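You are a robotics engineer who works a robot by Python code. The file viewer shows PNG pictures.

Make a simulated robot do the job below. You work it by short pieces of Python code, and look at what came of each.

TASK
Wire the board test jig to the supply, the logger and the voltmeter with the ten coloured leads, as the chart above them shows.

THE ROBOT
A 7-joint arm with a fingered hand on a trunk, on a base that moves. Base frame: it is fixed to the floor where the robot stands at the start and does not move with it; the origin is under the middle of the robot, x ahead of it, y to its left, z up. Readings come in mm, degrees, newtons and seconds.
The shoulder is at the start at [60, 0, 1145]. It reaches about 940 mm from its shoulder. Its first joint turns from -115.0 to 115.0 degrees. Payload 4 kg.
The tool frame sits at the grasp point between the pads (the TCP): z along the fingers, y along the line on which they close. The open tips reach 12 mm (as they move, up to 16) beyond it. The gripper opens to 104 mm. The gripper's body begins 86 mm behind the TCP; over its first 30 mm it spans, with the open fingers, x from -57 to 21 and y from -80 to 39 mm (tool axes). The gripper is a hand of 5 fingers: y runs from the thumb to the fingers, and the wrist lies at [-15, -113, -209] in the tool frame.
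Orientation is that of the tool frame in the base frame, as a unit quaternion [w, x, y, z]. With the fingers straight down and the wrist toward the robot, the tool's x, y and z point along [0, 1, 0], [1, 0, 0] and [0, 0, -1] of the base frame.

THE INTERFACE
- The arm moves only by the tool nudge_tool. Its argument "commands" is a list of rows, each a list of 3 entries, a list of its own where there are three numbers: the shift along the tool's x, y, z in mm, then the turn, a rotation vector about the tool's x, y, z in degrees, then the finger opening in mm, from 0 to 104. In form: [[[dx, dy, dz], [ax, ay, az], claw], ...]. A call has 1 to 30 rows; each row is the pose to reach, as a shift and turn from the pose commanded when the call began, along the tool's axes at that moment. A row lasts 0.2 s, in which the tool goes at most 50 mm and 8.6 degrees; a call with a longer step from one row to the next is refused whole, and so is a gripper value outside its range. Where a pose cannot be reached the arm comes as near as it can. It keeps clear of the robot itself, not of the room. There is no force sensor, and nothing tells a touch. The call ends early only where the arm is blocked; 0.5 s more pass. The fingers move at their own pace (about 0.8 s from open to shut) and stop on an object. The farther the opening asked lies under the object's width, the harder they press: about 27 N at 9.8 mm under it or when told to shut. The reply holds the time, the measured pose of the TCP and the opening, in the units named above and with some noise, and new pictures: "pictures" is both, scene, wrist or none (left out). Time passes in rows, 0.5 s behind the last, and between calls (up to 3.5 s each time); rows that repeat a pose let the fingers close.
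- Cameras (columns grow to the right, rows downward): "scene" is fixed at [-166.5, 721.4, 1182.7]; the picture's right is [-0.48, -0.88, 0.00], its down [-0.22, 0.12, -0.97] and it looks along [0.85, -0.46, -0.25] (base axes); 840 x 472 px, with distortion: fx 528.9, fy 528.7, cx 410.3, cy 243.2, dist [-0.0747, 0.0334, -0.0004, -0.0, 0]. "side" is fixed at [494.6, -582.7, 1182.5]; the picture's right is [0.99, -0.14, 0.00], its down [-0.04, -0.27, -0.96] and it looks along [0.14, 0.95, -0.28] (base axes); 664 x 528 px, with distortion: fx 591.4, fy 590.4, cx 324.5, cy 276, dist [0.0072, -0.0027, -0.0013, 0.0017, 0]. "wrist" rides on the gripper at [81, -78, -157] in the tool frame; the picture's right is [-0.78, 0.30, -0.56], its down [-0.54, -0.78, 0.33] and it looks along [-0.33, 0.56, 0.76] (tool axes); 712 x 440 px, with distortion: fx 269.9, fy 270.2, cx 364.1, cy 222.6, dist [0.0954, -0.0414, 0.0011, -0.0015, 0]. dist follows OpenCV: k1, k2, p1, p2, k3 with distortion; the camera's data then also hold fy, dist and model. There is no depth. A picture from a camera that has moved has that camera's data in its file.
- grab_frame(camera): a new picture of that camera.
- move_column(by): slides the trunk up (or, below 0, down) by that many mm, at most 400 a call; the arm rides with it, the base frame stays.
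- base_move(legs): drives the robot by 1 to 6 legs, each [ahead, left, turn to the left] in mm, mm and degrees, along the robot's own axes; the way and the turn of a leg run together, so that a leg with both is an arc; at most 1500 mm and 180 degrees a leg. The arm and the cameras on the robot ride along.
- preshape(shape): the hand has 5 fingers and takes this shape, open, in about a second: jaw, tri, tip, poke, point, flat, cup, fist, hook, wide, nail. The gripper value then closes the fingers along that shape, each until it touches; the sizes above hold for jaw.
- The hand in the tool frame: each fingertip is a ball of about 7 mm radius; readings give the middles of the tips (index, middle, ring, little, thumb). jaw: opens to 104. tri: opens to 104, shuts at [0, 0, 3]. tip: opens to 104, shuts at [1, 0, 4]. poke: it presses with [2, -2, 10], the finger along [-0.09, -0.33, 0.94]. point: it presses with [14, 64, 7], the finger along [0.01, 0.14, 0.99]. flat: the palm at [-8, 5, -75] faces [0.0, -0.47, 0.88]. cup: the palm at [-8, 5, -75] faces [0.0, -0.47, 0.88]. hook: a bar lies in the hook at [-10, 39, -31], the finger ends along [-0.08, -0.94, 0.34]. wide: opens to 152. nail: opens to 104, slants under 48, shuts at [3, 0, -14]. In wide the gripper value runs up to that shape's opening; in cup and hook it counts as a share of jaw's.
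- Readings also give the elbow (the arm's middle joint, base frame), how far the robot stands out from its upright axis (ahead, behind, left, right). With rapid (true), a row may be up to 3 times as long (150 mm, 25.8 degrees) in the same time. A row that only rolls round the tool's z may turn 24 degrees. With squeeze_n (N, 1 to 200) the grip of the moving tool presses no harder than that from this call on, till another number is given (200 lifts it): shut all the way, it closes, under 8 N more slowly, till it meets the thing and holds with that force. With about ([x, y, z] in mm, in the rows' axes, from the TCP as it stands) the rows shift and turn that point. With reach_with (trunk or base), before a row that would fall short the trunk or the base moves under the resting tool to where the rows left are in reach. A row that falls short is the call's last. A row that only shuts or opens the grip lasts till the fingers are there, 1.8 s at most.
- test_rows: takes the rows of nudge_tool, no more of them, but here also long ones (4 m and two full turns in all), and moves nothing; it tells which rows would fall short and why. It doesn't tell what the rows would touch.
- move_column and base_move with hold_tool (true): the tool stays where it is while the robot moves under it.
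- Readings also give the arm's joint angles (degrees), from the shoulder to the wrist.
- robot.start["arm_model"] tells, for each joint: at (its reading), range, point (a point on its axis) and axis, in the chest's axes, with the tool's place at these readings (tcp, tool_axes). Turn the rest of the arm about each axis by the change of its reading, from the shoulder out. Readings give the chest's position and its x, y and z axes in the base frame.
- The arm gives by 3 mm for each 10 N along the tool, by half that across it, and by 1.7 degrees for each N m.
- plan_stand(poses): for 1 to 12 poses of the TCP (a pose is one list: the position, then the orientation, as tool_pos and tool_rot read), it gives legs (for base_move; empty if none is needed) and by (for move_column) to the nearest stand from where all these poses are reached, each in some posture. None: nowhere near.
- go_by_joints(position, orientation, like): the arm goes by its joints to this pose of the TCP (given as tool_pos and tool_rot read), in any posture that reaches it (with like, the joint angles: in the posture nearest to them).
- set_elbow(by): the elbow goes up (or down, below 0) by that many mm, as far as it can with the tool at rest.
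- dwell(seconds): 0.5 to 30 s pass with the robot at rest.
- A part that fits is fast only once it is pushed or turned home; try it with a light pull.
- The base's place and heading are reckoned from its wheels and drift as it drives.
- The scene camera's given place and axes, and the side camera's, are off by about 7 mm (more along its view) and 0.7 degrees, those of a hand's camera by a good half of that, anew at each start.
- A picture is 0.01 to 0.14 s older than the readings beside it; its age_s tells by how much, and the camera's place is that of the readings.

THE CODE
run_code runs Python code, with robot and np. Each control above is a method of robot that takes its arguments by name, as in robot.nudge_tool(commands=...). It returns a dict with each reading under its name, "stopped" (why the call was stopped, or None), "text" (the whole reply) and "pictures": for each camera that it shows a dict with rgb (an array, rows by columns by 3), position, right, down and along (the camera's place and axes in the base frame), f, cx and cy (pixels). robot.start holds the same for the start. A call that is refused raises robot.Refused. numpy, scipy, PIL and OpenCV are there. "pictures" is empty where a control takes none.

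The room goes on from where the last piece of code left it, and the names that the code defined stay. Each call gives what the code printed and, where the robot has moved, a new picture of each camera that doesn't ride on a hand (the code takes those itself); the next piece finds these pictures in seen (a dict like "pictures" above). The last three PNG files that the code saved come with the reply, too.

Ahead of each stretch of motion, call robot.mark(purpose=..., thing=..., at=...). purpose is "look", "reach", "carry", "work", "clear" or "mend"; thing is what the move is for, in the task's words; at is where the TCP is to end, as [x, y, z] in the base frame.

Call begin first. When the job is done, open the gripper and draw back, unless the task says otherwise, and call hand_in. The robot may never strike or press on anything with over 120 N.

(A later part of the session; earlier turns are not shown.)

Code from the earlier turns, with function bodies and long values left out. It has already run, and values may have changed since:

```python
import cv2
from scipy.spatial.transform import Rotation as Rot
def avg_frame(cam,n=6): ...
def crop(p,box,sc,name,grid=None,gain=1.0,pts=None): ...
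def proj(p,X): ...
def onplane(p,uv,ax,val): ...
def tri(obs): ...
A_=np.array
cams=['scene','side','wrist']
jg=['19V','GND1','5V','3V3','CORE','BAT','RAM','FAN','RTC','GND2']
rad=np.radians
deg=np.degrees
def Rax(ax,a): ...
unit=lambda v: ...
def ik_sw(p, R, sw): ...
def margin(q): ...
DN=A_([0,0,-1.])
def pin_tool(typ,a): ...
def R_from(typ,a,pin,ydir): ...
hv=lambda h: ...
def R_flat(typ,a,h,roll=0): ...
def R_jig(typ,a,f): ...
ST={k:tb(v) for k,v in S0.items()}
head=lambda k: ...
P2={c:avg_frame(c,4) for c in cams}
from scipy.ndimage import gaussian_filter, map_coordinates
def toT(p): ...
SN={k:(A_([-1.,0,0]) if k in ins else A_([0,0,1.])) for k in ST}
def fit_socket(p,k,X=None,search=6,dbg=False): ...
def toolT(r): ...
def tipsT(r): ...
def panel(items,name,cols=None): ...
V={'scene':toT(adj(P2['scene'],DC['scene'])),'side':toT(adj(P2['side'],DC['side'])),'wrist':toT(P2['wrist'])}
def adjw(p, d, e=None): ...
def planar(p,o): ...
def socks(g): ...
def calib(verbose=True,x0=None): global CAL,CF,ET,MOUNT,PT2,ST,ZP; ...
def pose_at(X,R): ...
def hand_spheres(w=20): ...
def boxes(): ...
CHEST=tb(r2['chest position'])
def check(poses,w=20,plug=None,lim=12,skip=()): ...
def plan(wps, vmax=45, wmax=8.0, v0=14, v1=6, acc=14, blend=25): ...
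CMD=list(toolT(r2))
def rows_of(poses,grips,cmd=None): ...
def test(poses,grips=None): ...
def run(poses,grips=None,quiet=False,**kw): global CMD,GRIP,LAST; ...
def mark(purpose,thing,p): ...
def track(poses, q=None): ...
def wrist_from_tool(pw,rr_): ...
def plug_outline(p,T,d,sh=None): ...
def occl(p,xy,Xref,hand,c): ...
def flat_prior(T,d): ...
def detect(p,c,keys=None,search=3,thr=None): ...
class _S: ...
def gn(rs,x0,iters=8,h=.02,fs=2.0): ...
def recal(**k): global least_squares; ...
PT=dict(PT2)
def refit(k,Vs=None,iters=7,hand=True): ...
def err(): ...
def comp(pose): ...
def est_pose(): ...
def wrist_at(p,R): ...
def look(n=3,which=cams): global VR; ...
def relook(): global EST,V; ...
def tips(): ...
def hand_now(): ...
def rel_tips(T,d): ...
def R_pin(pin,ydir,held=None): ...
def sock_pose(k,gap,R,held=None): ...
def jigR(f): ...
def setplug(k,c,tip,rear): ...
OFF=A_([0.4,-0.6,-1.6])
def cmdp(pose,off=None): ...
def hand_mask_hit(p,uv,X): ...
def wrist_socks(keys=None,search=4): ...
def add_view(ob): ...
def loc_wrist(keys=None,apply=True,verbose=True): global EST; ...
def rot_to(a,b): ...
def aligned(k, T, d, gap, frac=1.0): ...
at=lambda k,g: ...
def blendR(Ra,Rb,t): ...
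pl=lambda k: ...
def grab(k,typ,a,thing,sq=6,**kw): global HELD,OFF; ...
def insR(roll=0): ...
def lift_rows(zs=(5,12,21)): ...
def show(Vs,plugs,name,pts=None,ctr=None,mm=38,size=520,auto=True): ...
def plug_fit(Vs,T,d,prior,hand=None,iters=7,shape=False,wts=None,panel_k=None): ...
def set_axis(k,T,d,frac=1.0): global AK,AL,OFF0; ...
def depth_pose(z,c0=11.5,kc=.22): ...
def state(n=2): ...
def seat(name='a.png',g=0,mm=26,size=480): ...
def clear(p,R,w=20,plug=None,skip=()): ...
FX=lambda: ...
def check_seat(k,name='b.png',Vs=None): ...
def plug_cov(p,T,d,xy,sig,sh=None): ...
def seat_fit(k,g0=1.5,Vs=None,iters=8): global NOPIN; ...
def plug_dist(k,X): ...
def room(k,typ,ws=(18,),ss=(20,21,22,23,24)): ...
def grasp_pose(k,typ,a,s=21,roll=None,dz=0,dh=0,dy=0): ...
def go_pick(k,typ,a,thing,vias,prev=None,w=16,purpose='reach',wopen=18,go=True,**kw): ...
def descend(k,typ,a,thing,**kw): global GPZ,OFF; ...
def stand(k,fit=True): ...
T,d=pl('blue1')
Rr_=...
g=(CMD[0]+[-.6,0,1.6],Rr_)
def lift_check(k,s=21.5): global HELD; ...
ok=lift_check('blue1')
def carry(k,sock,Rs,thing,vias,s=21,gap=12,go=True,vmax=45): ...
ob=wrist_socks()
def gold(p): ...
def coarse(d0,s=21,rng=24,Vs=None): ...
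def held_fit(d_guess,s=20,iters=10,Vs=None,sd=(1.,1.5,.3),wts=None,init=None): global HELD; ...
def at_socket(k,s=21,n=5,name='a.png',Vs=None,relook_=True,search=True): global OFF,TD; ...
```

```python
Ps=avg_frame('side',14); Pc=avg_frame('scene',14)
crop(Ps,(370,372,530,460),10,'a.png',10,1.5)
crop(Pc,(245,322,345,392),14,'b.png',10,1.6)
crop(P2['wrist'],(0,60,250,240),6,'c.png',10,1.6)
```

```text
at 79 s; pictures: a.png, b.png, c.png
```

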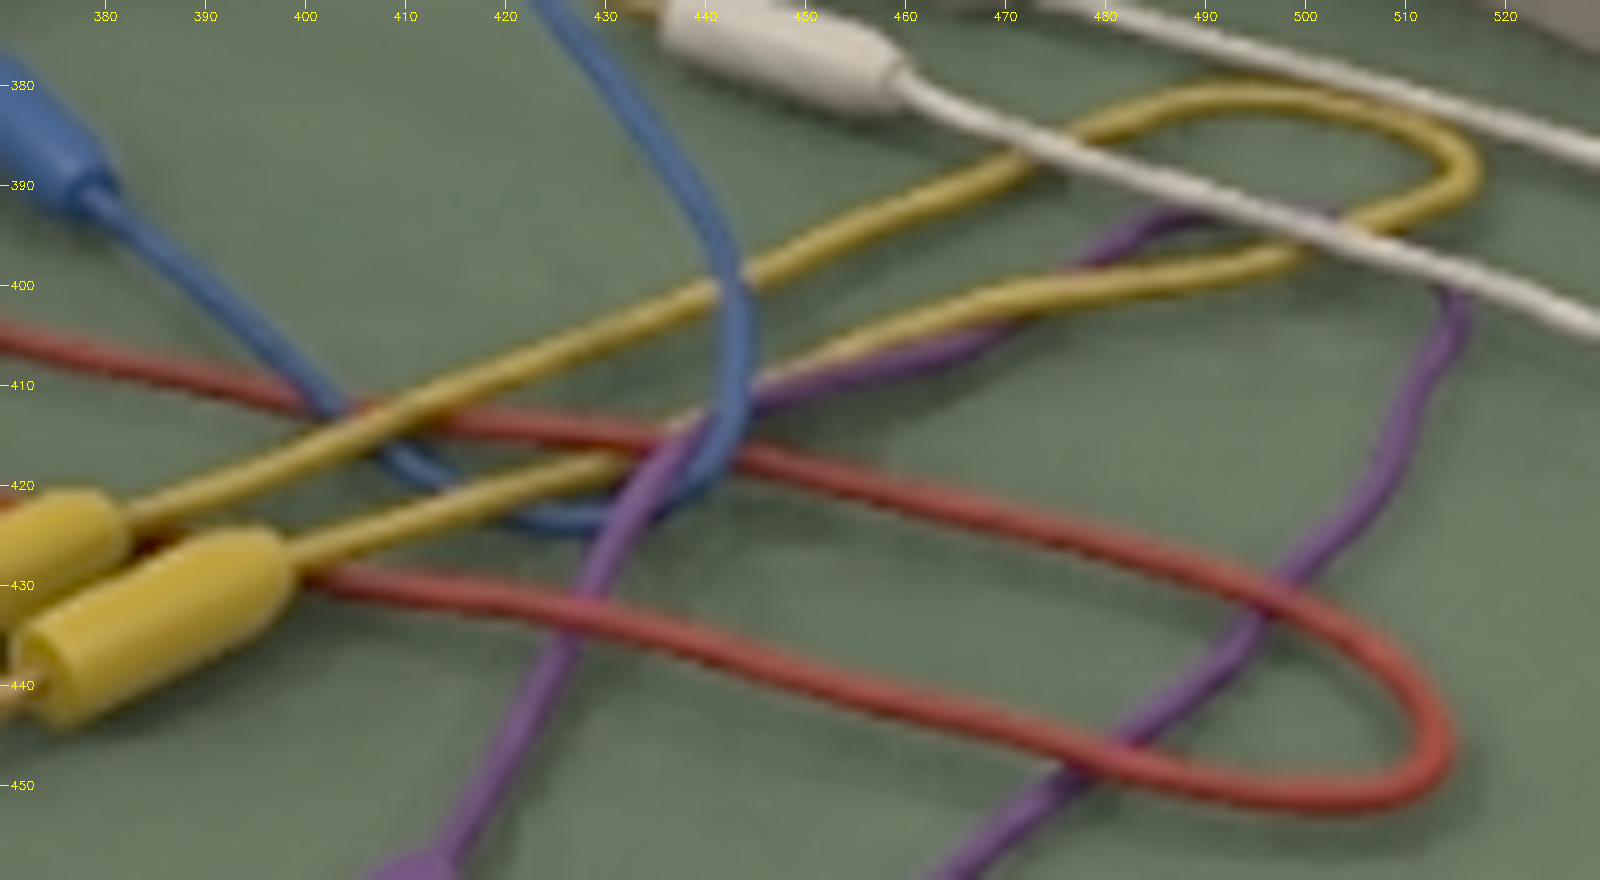

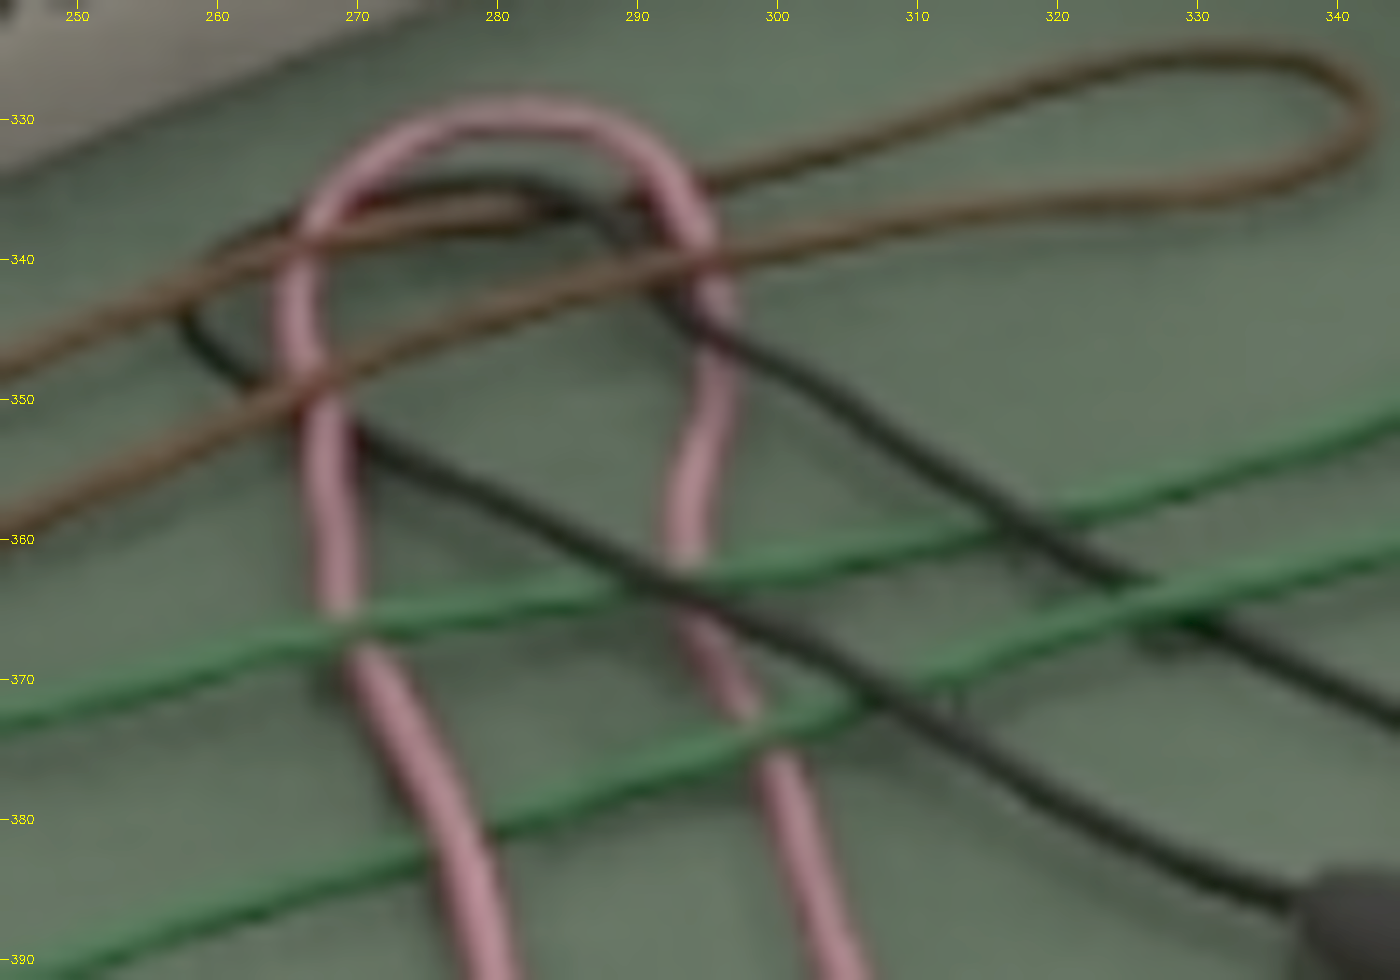

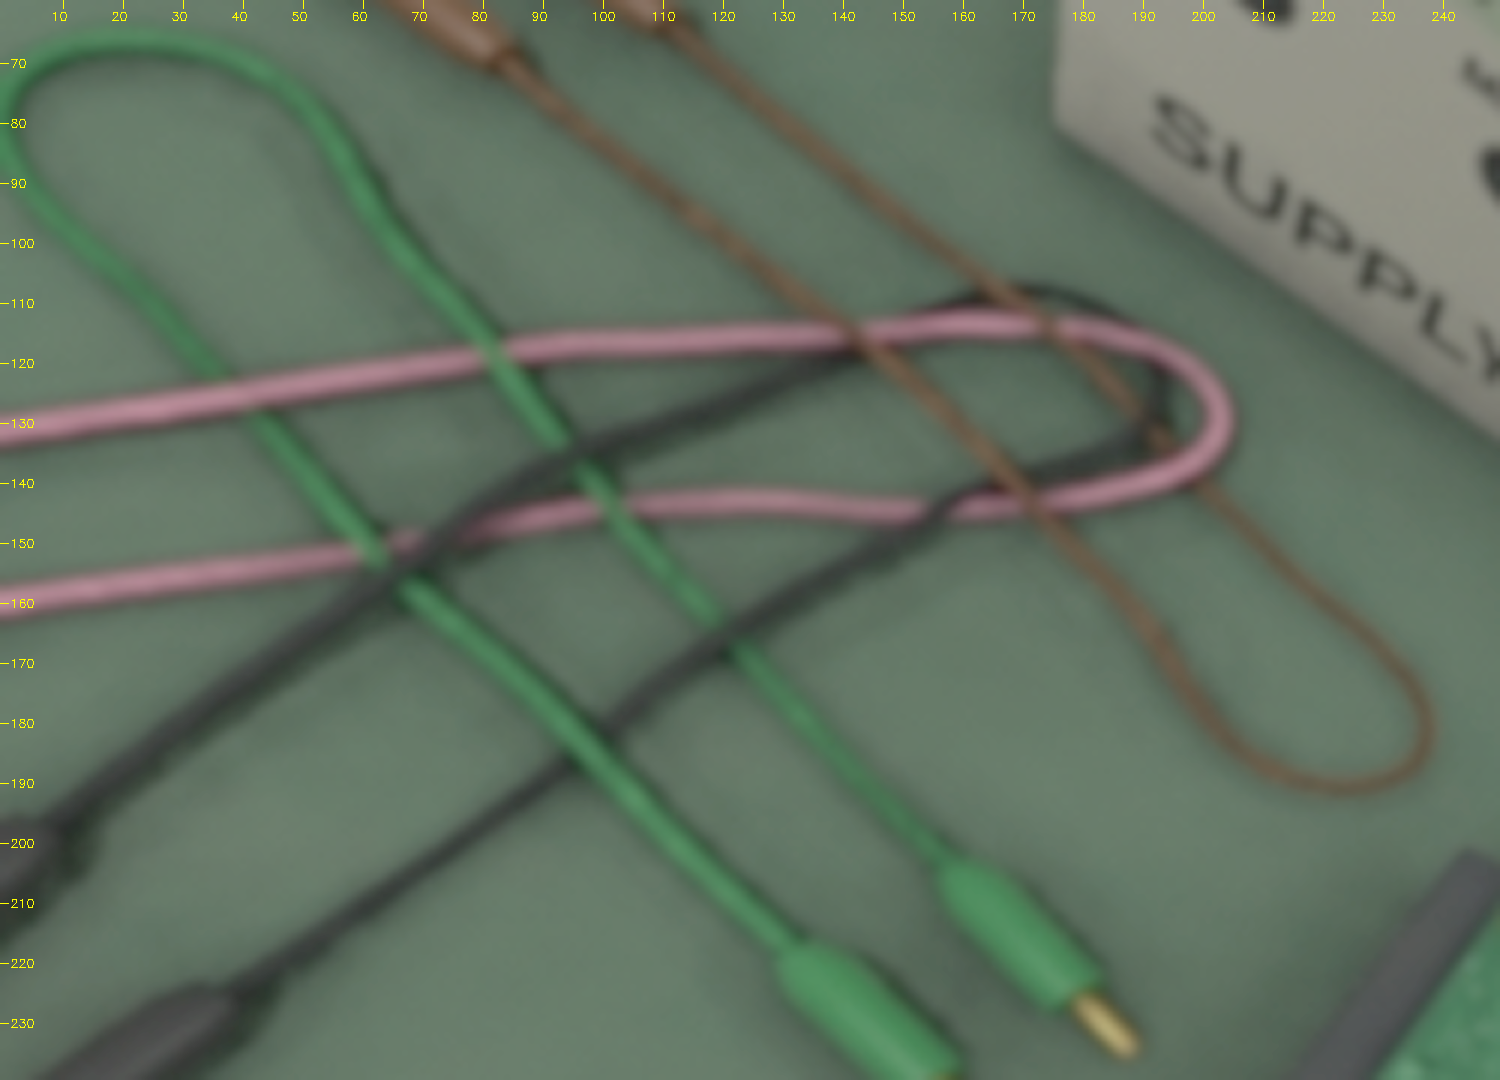

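```python
def R_hang(h,roll):
    # pin level at heading h, closing axis rolled up by roll
    sg=-1 if HELD[1][0]>0 else 1
    return R_pin(hv(h),hv(h+90*sg)*np.cos(rad(roll))-DN*np.sin(rad(roll)))
Rh=R_hang(0,70); print('turn',deg(Rot.from_matrix(Rh@CMD[1].T).magnitude()),deg(Rot.from_matrix(Rh@CMD[1].T).as_rotvec()))
wps=[CMD,(CMD[0]+[0,-25,55],blendR(CMD[1],Rh,.05)),(A_([620,-140,1030.]),blendR(CMD[1],Rh,.4)),(A_([630,-330,1100.]),blendR(CMD[1],Rh,.9)),(A_([630,-420,1180.]),Rh),(A_([630,-430,1235.]),Rh)]
ps=plan(wps,vmax=36,v0=10,v1=6,acc=6); print(len(ps),check(ps,10,HELD,20)); print(test(ps[:30])[:200]); print(track(ps)[::3].round())
Ri=insR(); ps2=plan([wps[-1],(A_([650,-190,1310.]),Rh),(A_([740,-150,1100.]),blendR(Rh,Ri,.6)),sock_pose('CH3',35,Ri),sock_pose('CH3',12,Ri)]); print(track(ps+ps2)[len(ps)::3].round())
```

```text
turn 132.37829769540934 [ 59.48 -66.15 -98.03]
25 {('trunk', 'wrist'): (-2.1, 9)}
every row is in reach
fingertips at the last pose, as now bent (base frame): [[761.0, -116.0, 1243.0], [713.0, -81.0, 1252.0], [696.0, -88.0, 1253.0], [683.0, -92.0, 1254.0], [754.0, -109.0, 1221.0]]
[[ -27.   67.  -53.  130.  -48.  -97.  -33.]
 [ -24.   60.  -56.  134.  -48. -100.  -31.]
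 [ -13.   55.  -46.  137.  -33. -105.  -29.]
 [  -5.   52.  -36.  138.  -13. -107.  -23.]
 [   2.   50.  -26.  134.    7. -104.  -16.]
 [   9.   46.  -16.  127.   26.  -96.  -13.]
 [  13.   39.  -14.  117.   39.  -82.  -15.]
 [  16.   32.  -17.  110.   43.  -70.  -21.]
 [  15.   28.  -19.  108.   43.  -65.  -24.]]
[[ 12.  27. -20. 109.  45. -66. -25.]
 [  5.  18.  -9. 114.  56. -75. -40.]
 [-15.  15. -11. 111.  72. -84. -52.]
 [-13.  24.  -7. 103.  91. -72. -47.]
 [-11.  34.  -5.  96. 106. -59. -44.]
 [-14.  43.  -4.  93. 116. -50. -38.]
 [-15.  52.  -4.  86. 124. -44. -37.]]
at 79 s; pictures: scene, side
```

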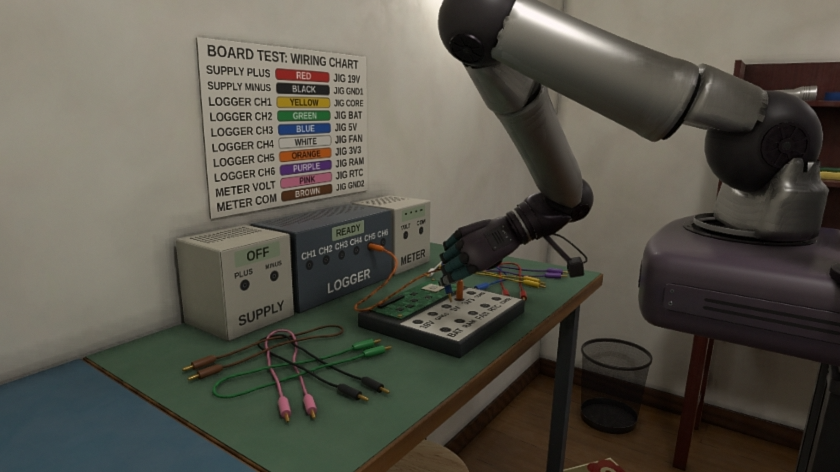

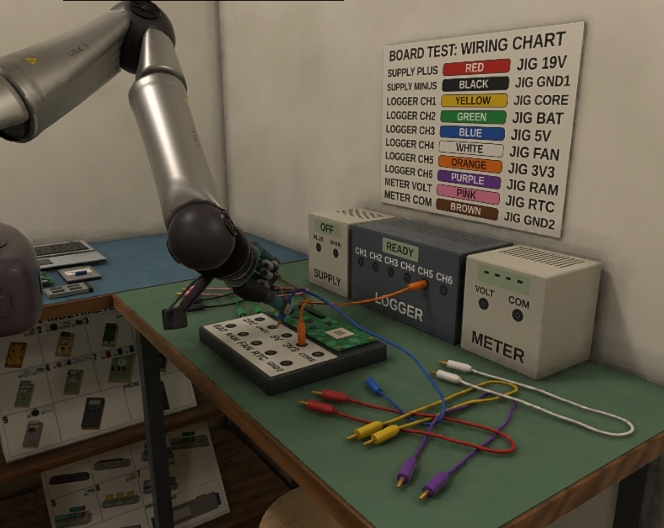

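```python
_boxes0=boxes
def boxes():
    b=_boxes0(); b['trunk']=((-100,-190,700),(285,185,CHEST[2]-115)); return b
wps[2]=(A_([640,-140,1030.]),wps[2][1])
ps=plan(wps,vmax=36,v0=10,v1=6,acc=6); print(len(ps),check(ps,10,HELD,20))
mark('work','blue lead',wps[-1][0]); r=run(ps,0,squeeze_n=14)
look(3); T,d=held_fit(EST[1]@HELD[1],s=20,Vs={c:V[c] for c in('side','wrist')}); show(V,[(T,d)],'a.png',tips(),mm=40,size=400)
crop(V['side'],(290,330,560,510),5,'b.png',10,1.3)
```

```text
25 {}
at [ 628.   -430.24 1233.4 ] err [-2.   -0.24 -1.6 ] [ 0.11 -0.04  0.05] grip 10.5 q [ 14.  28. -20. 109.  43. -65. -23.] tips [0.4, 10.5, 4.3] [1.9, -11.9, 1.7] chestz 1143.9
dir [0.99 0.13 0.01] pitch 10.4 yaw 6.6 step 0.12 [0.05 0.13 0.03 0.2  0.06] s [19.54 21.12] past axis [-1.65 -4.  ] y [  7.18 -15.42]
at 86 s; pictures: scene, side, a.png, b.png
```

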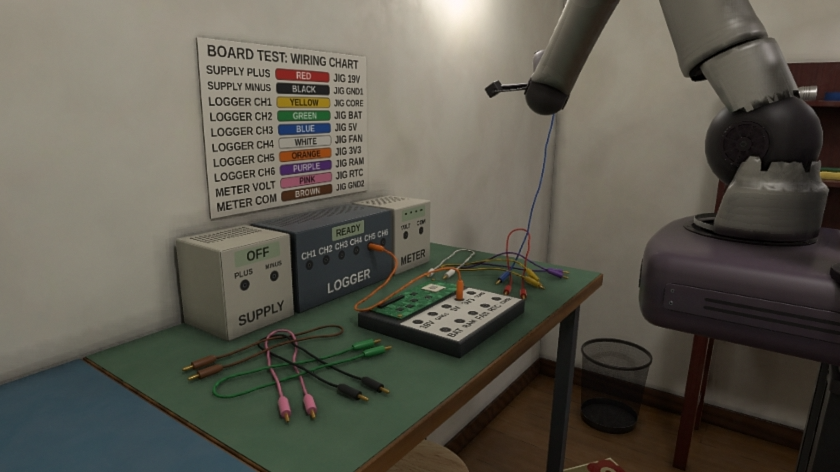

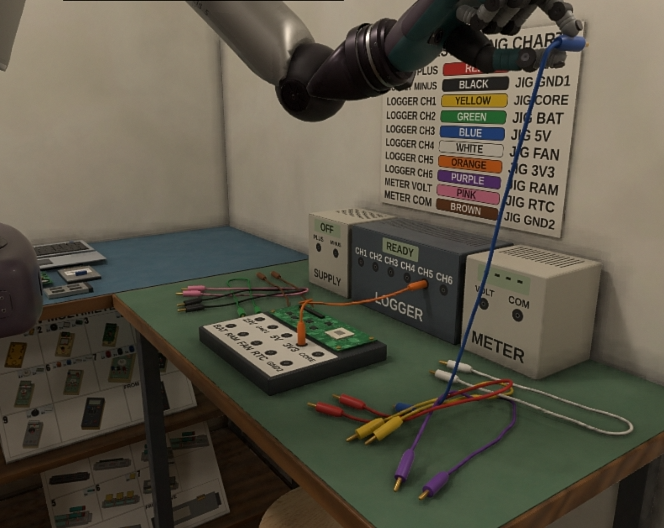

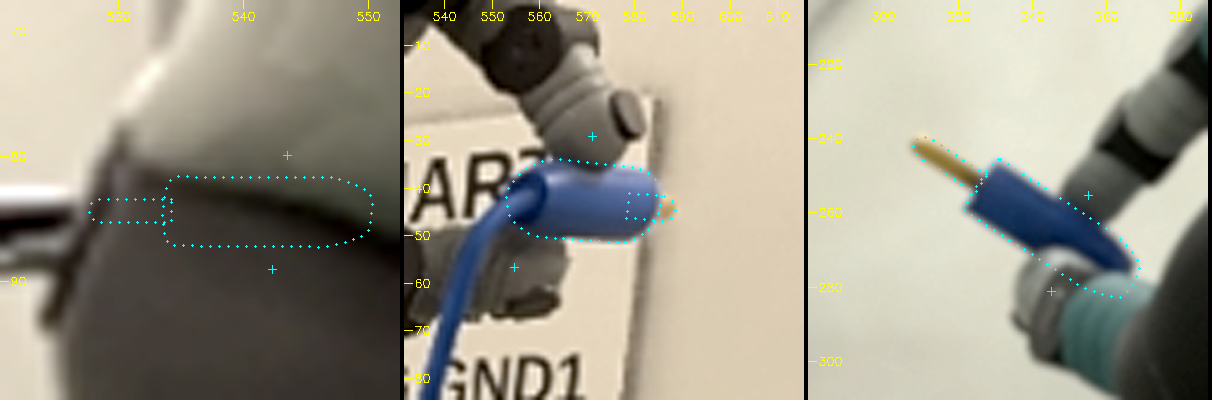

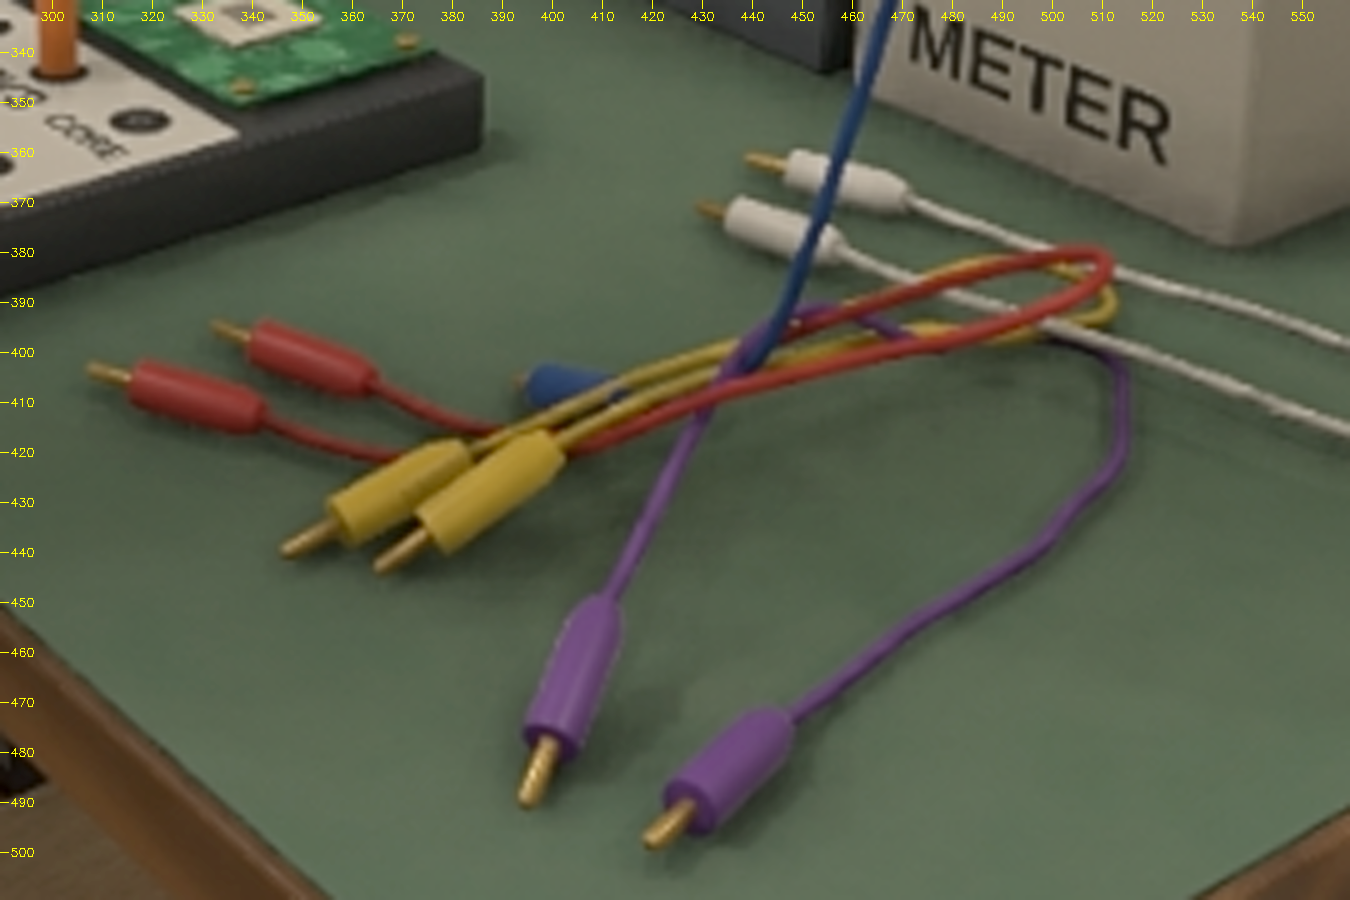

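```python
Rh2=Rax([1,0,0],12)@Rh if (Rax([1,0,0],12)@Rh)[2,1]<Rh[2,1] else Rax([1,0,0],-12)@Rh
w=(A_([635,-585,1230.]),Rh2); ps=plan([CMD,w],vmax=20,v0=8,v1=6,acc=6); print(test(ps)[:30])
mark('work','blue lead',w[0]); r=run(ps,0)
look(3); crop(V['side'],(290,300,600,510),4.5,'b.png',10,1.3); panel([(V['wrist'],(340,262),40,5),(V['scene'],(525,250),(50,45),4.4)],'a.png')
```

```text
every row is in reach
fingerti
at [ 635.95 -586.07 1228.9 ] err [ 0.95 -1.07 -1.1 ] [-0.03 -0.09 -0.04] grip 10.2 q [ 30.  38. -22.  85.  40. -37. -19.] tips [0.4, 10.5, 4.3] [1.8, -12.2, 2.9] chestz 1143.9
at 90 s; pictures: scene, side, b.png, a.png
```

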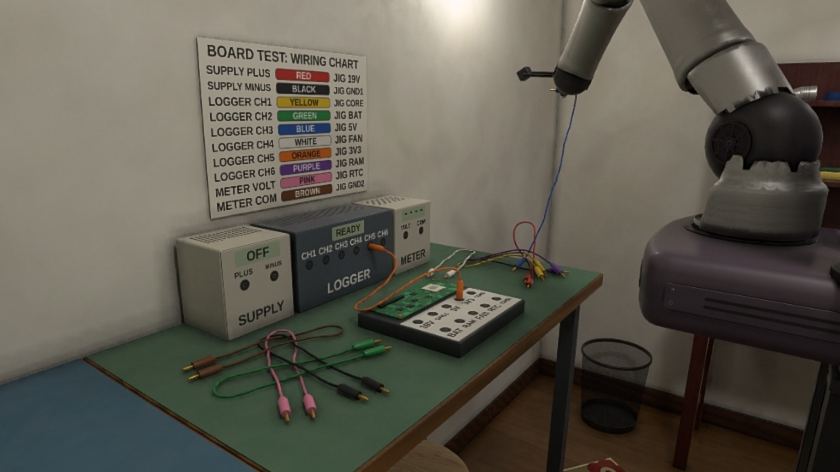

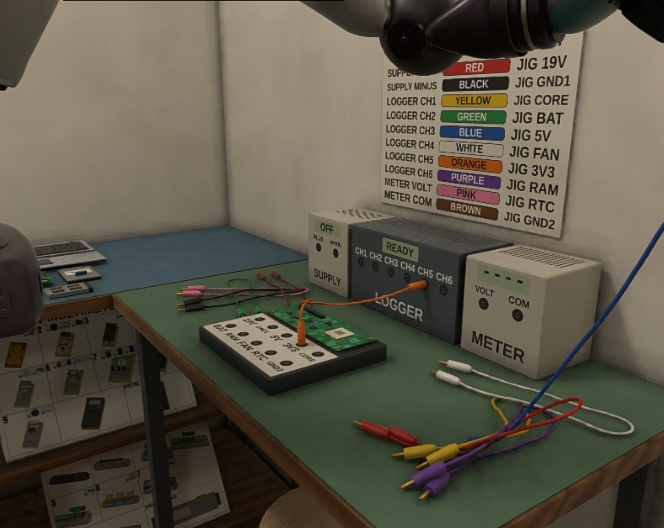

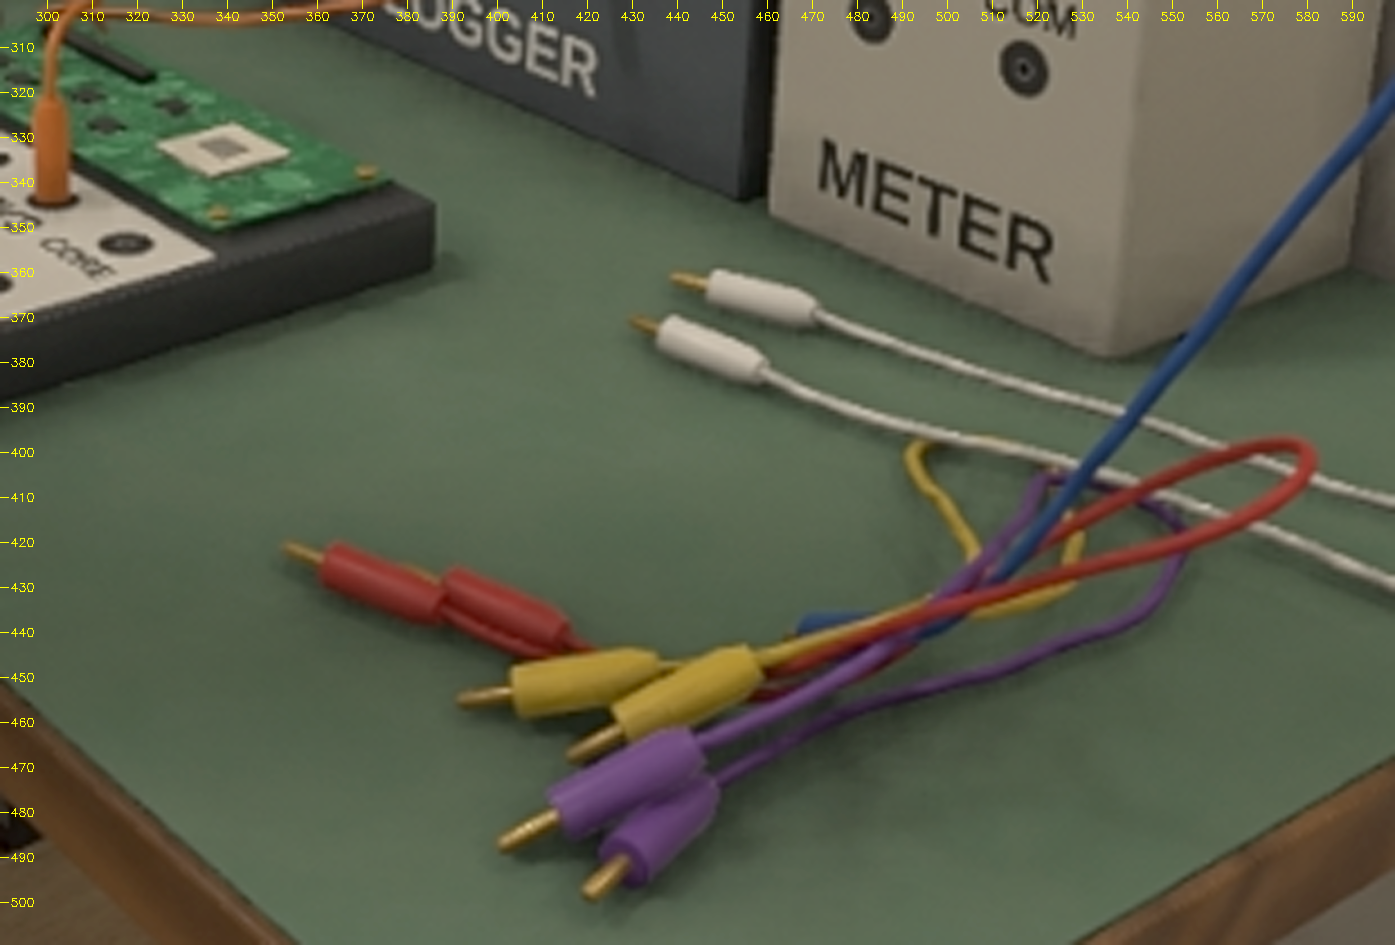

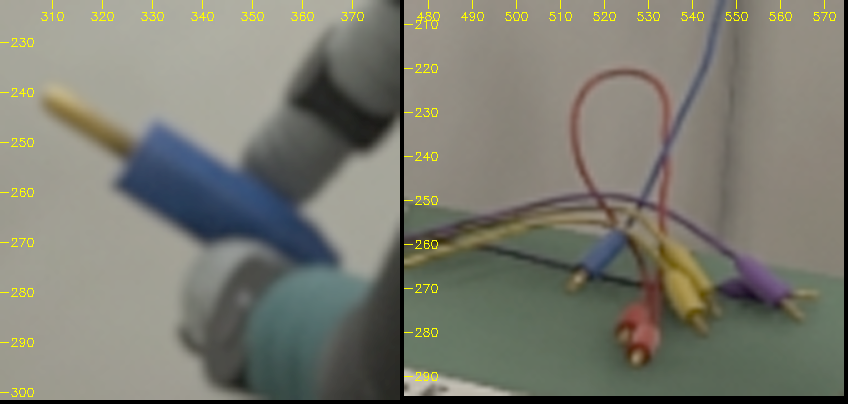

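```python
print(tri([(V['side'],A_([497,438.])),(V['scene'],A_([525,257.5]))]))
w=(A_([635,-560,1305.]),Rh); ps=plan([CMD,w],vmax=25,v0=12,v1=10,acc=10); print(test(ps)[:30])
mark('work','blue lead',w[0]); r=run(ps,0)
look(3); crop(V['side'],(330,290,640,510),4,'b.png',10,1.3); panel([(V['wrist'],(340,262),40,5),(V['scene'],(525,245),(60,50),6)],'a.png')
```

```text
(array([ 636.06, -396.92,  846.66]), [array([-2. ,  4.1]), array([-1. , -1.8])])
every row is in reach
fingerti
at [ 635.61 -561.65 1304.9 ] err [ 0.61 -1.65 -0.1 ] [ 0.15 -0.49 -0.21] grip 7.7 q [ 26.  33. -24.  87.  37. -45. -22.] tips [1.2, 11.2, 4.1] [1.8, -12.2, 2.9] chestz 1143.9
at 92 s; pictures: scene, side, b.png, a.png
```

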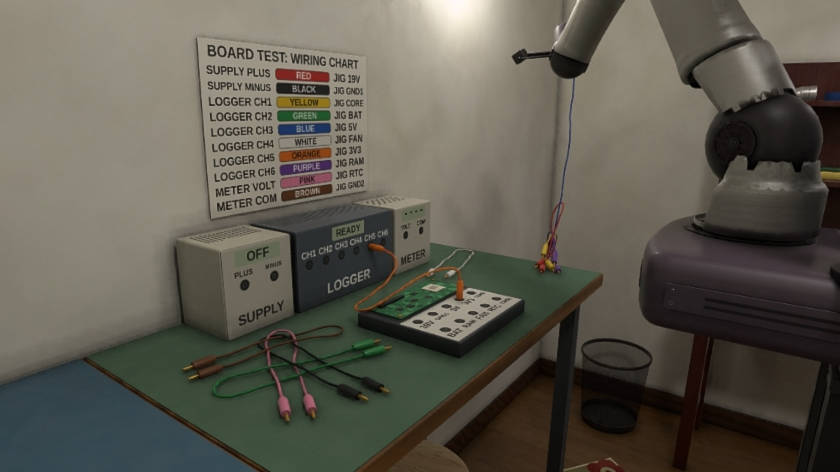

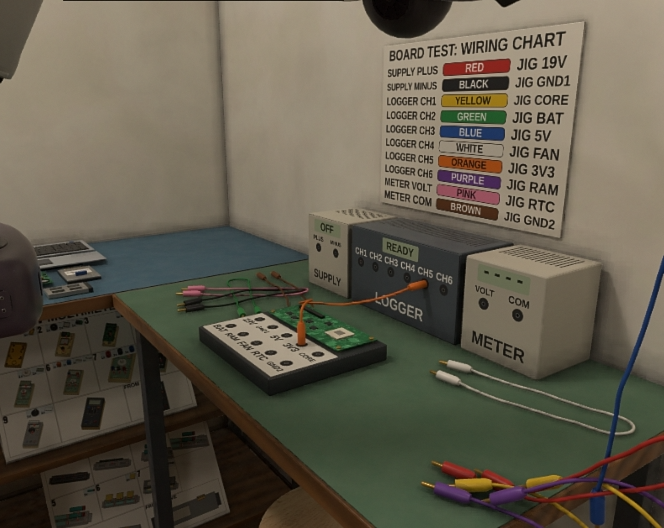

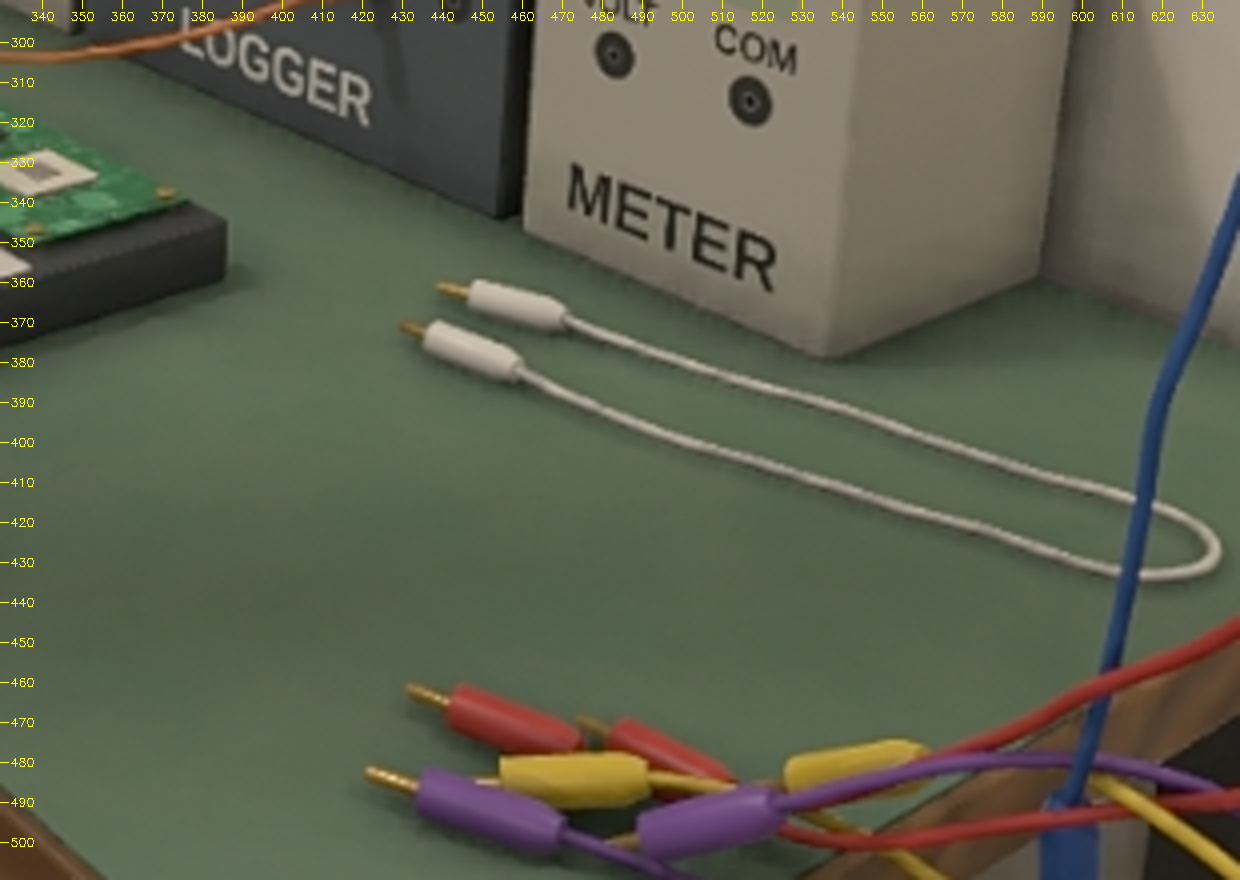

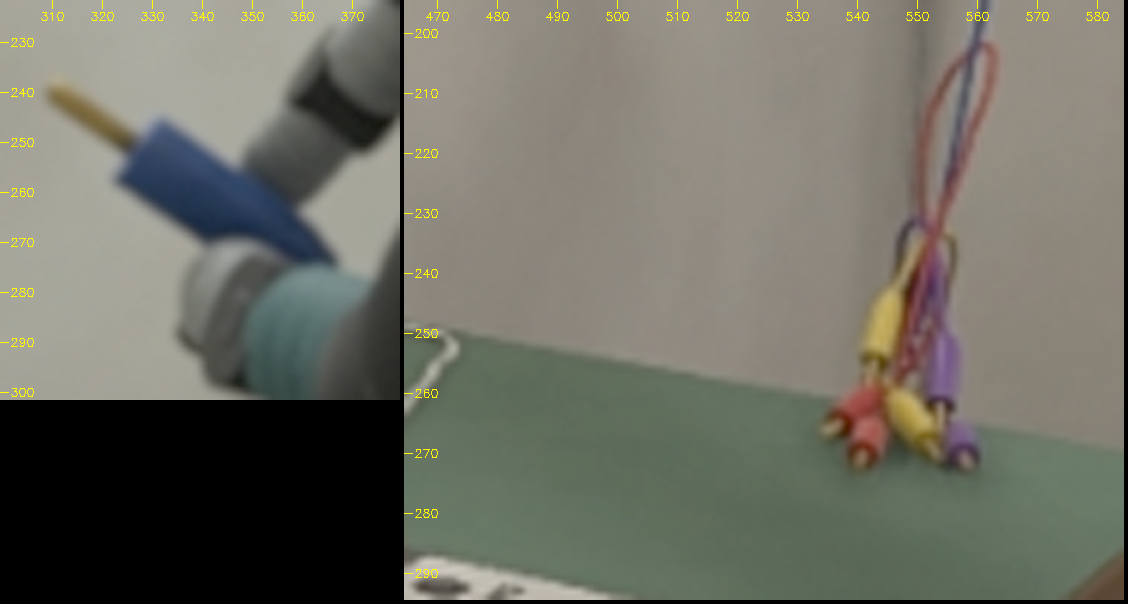

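```python
Ps=avg_frame('side',10); Pc=avg_frame('scene',10)
crop(Ps,(500,425,664,528),9,'a.png',10,1.6); crop(Pc,(520,195,580,280),11,'b.png',10,1.6)
print(tri([(V['side'],A_([597,488.])),(V['scene'],A_([552.5,237.]))]))
print(onplane(V['side'],[(431,462),(475,475),(474,470),(421,482),(470,497),(447,485),(481,500)],2,ZP))
crop(V['wrist'],(0,0,712,440),1.3,'c.png',None,1.4)
```

```text
(array([ 615.97, -518.85,  871.61]), [array([-0.4,  0.9]), array([-0.2, -0.3])])
[[ 578.39 -363.52  826.61]
 [ 598.6  -404.96  826.61]
 [ 604.24 -398.64  826.61]
 [ 546.31 -382.28  826.61]
 [ 568.22 -425.75  826.61]
 [ 563.8  -400.32  826.61]
 [ 573.32 -434.69  826.61]]
at 92 s; pictures: a.png, b.png, c.png
```

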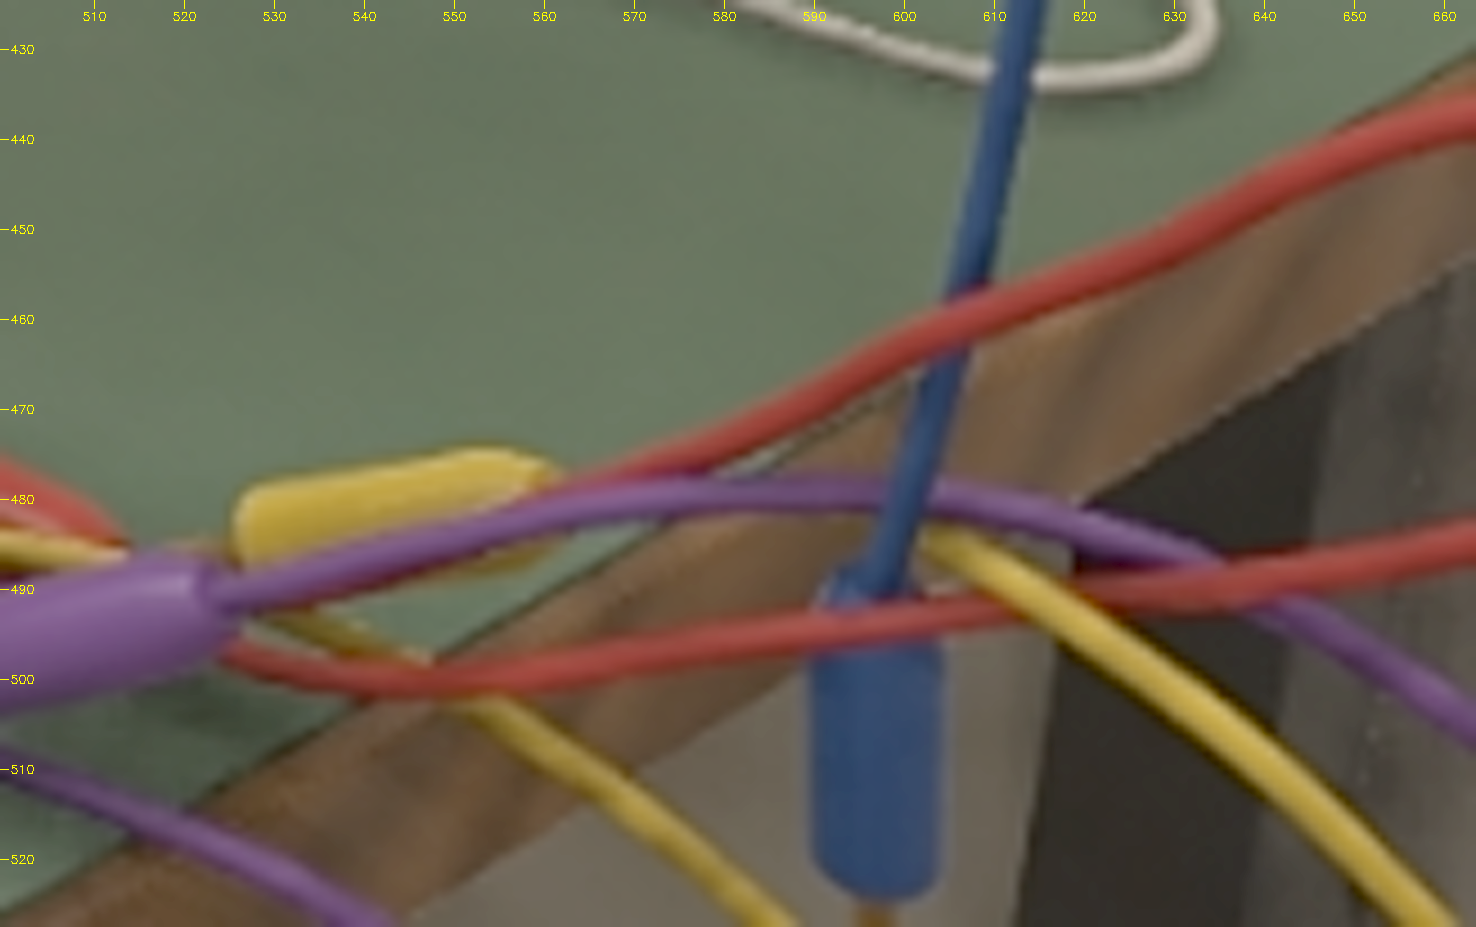

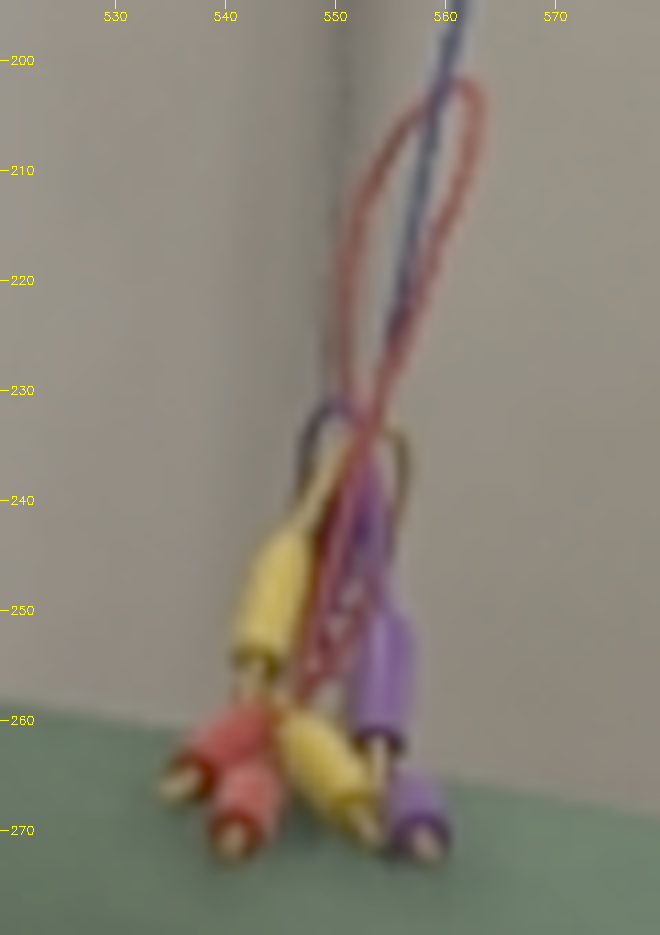

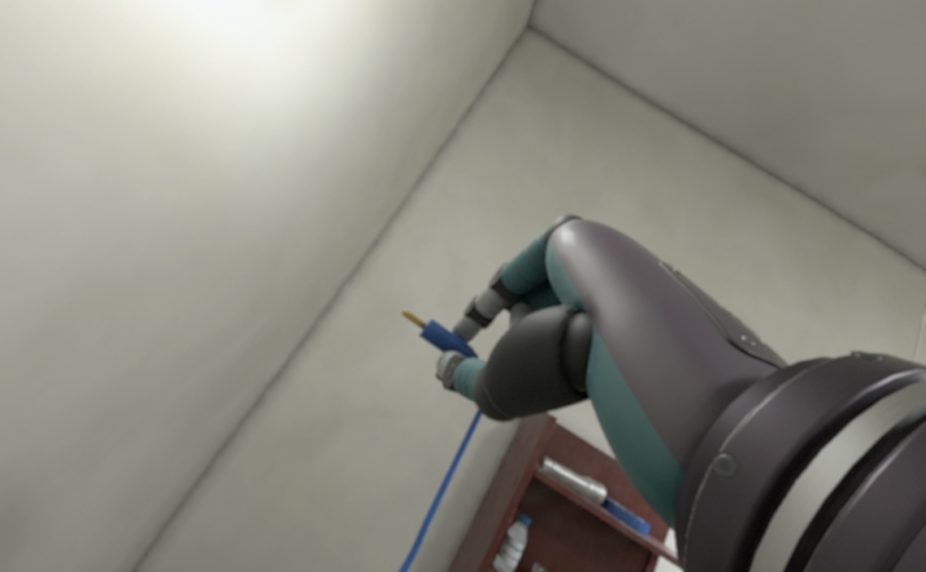

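```python
wps=[CMD,(A_([690,-510,1315.]),Rh),(A_([735,-430,1320.]),Rh),(A_([740,-370,1318.]),Rh)]
ps=plan(wps,vmax=17,v0=6,v1=5,acc=4); print(len(ps),test(ps)[:30])
mark('mend','blue lead',wps[-1][0]); r=run(ps,0)
look(3); crop(V['side'],(380,330,664,528),5,'b.png',10,1.3); panel([(V['wrist'],(340,262),40,5),(V['scene'],(500,240),(70,50),6)],'a.png')
```

```text
16 every row is in reach
fingerti
at [ 740.08 -370.06 1317.8 ] err [ 0.08 -0.06 -0.2 ] [-0.14 -0.09 -0.04] grip 9.0 q [  4.  30. -19.  88.  62. -60. -48.] tips [1.2, 11.2, 4.1] [1.8, -12.2, 2.9] chestz 1143.9
at 98 s; pictures: scene, side, b.png, a.png
```

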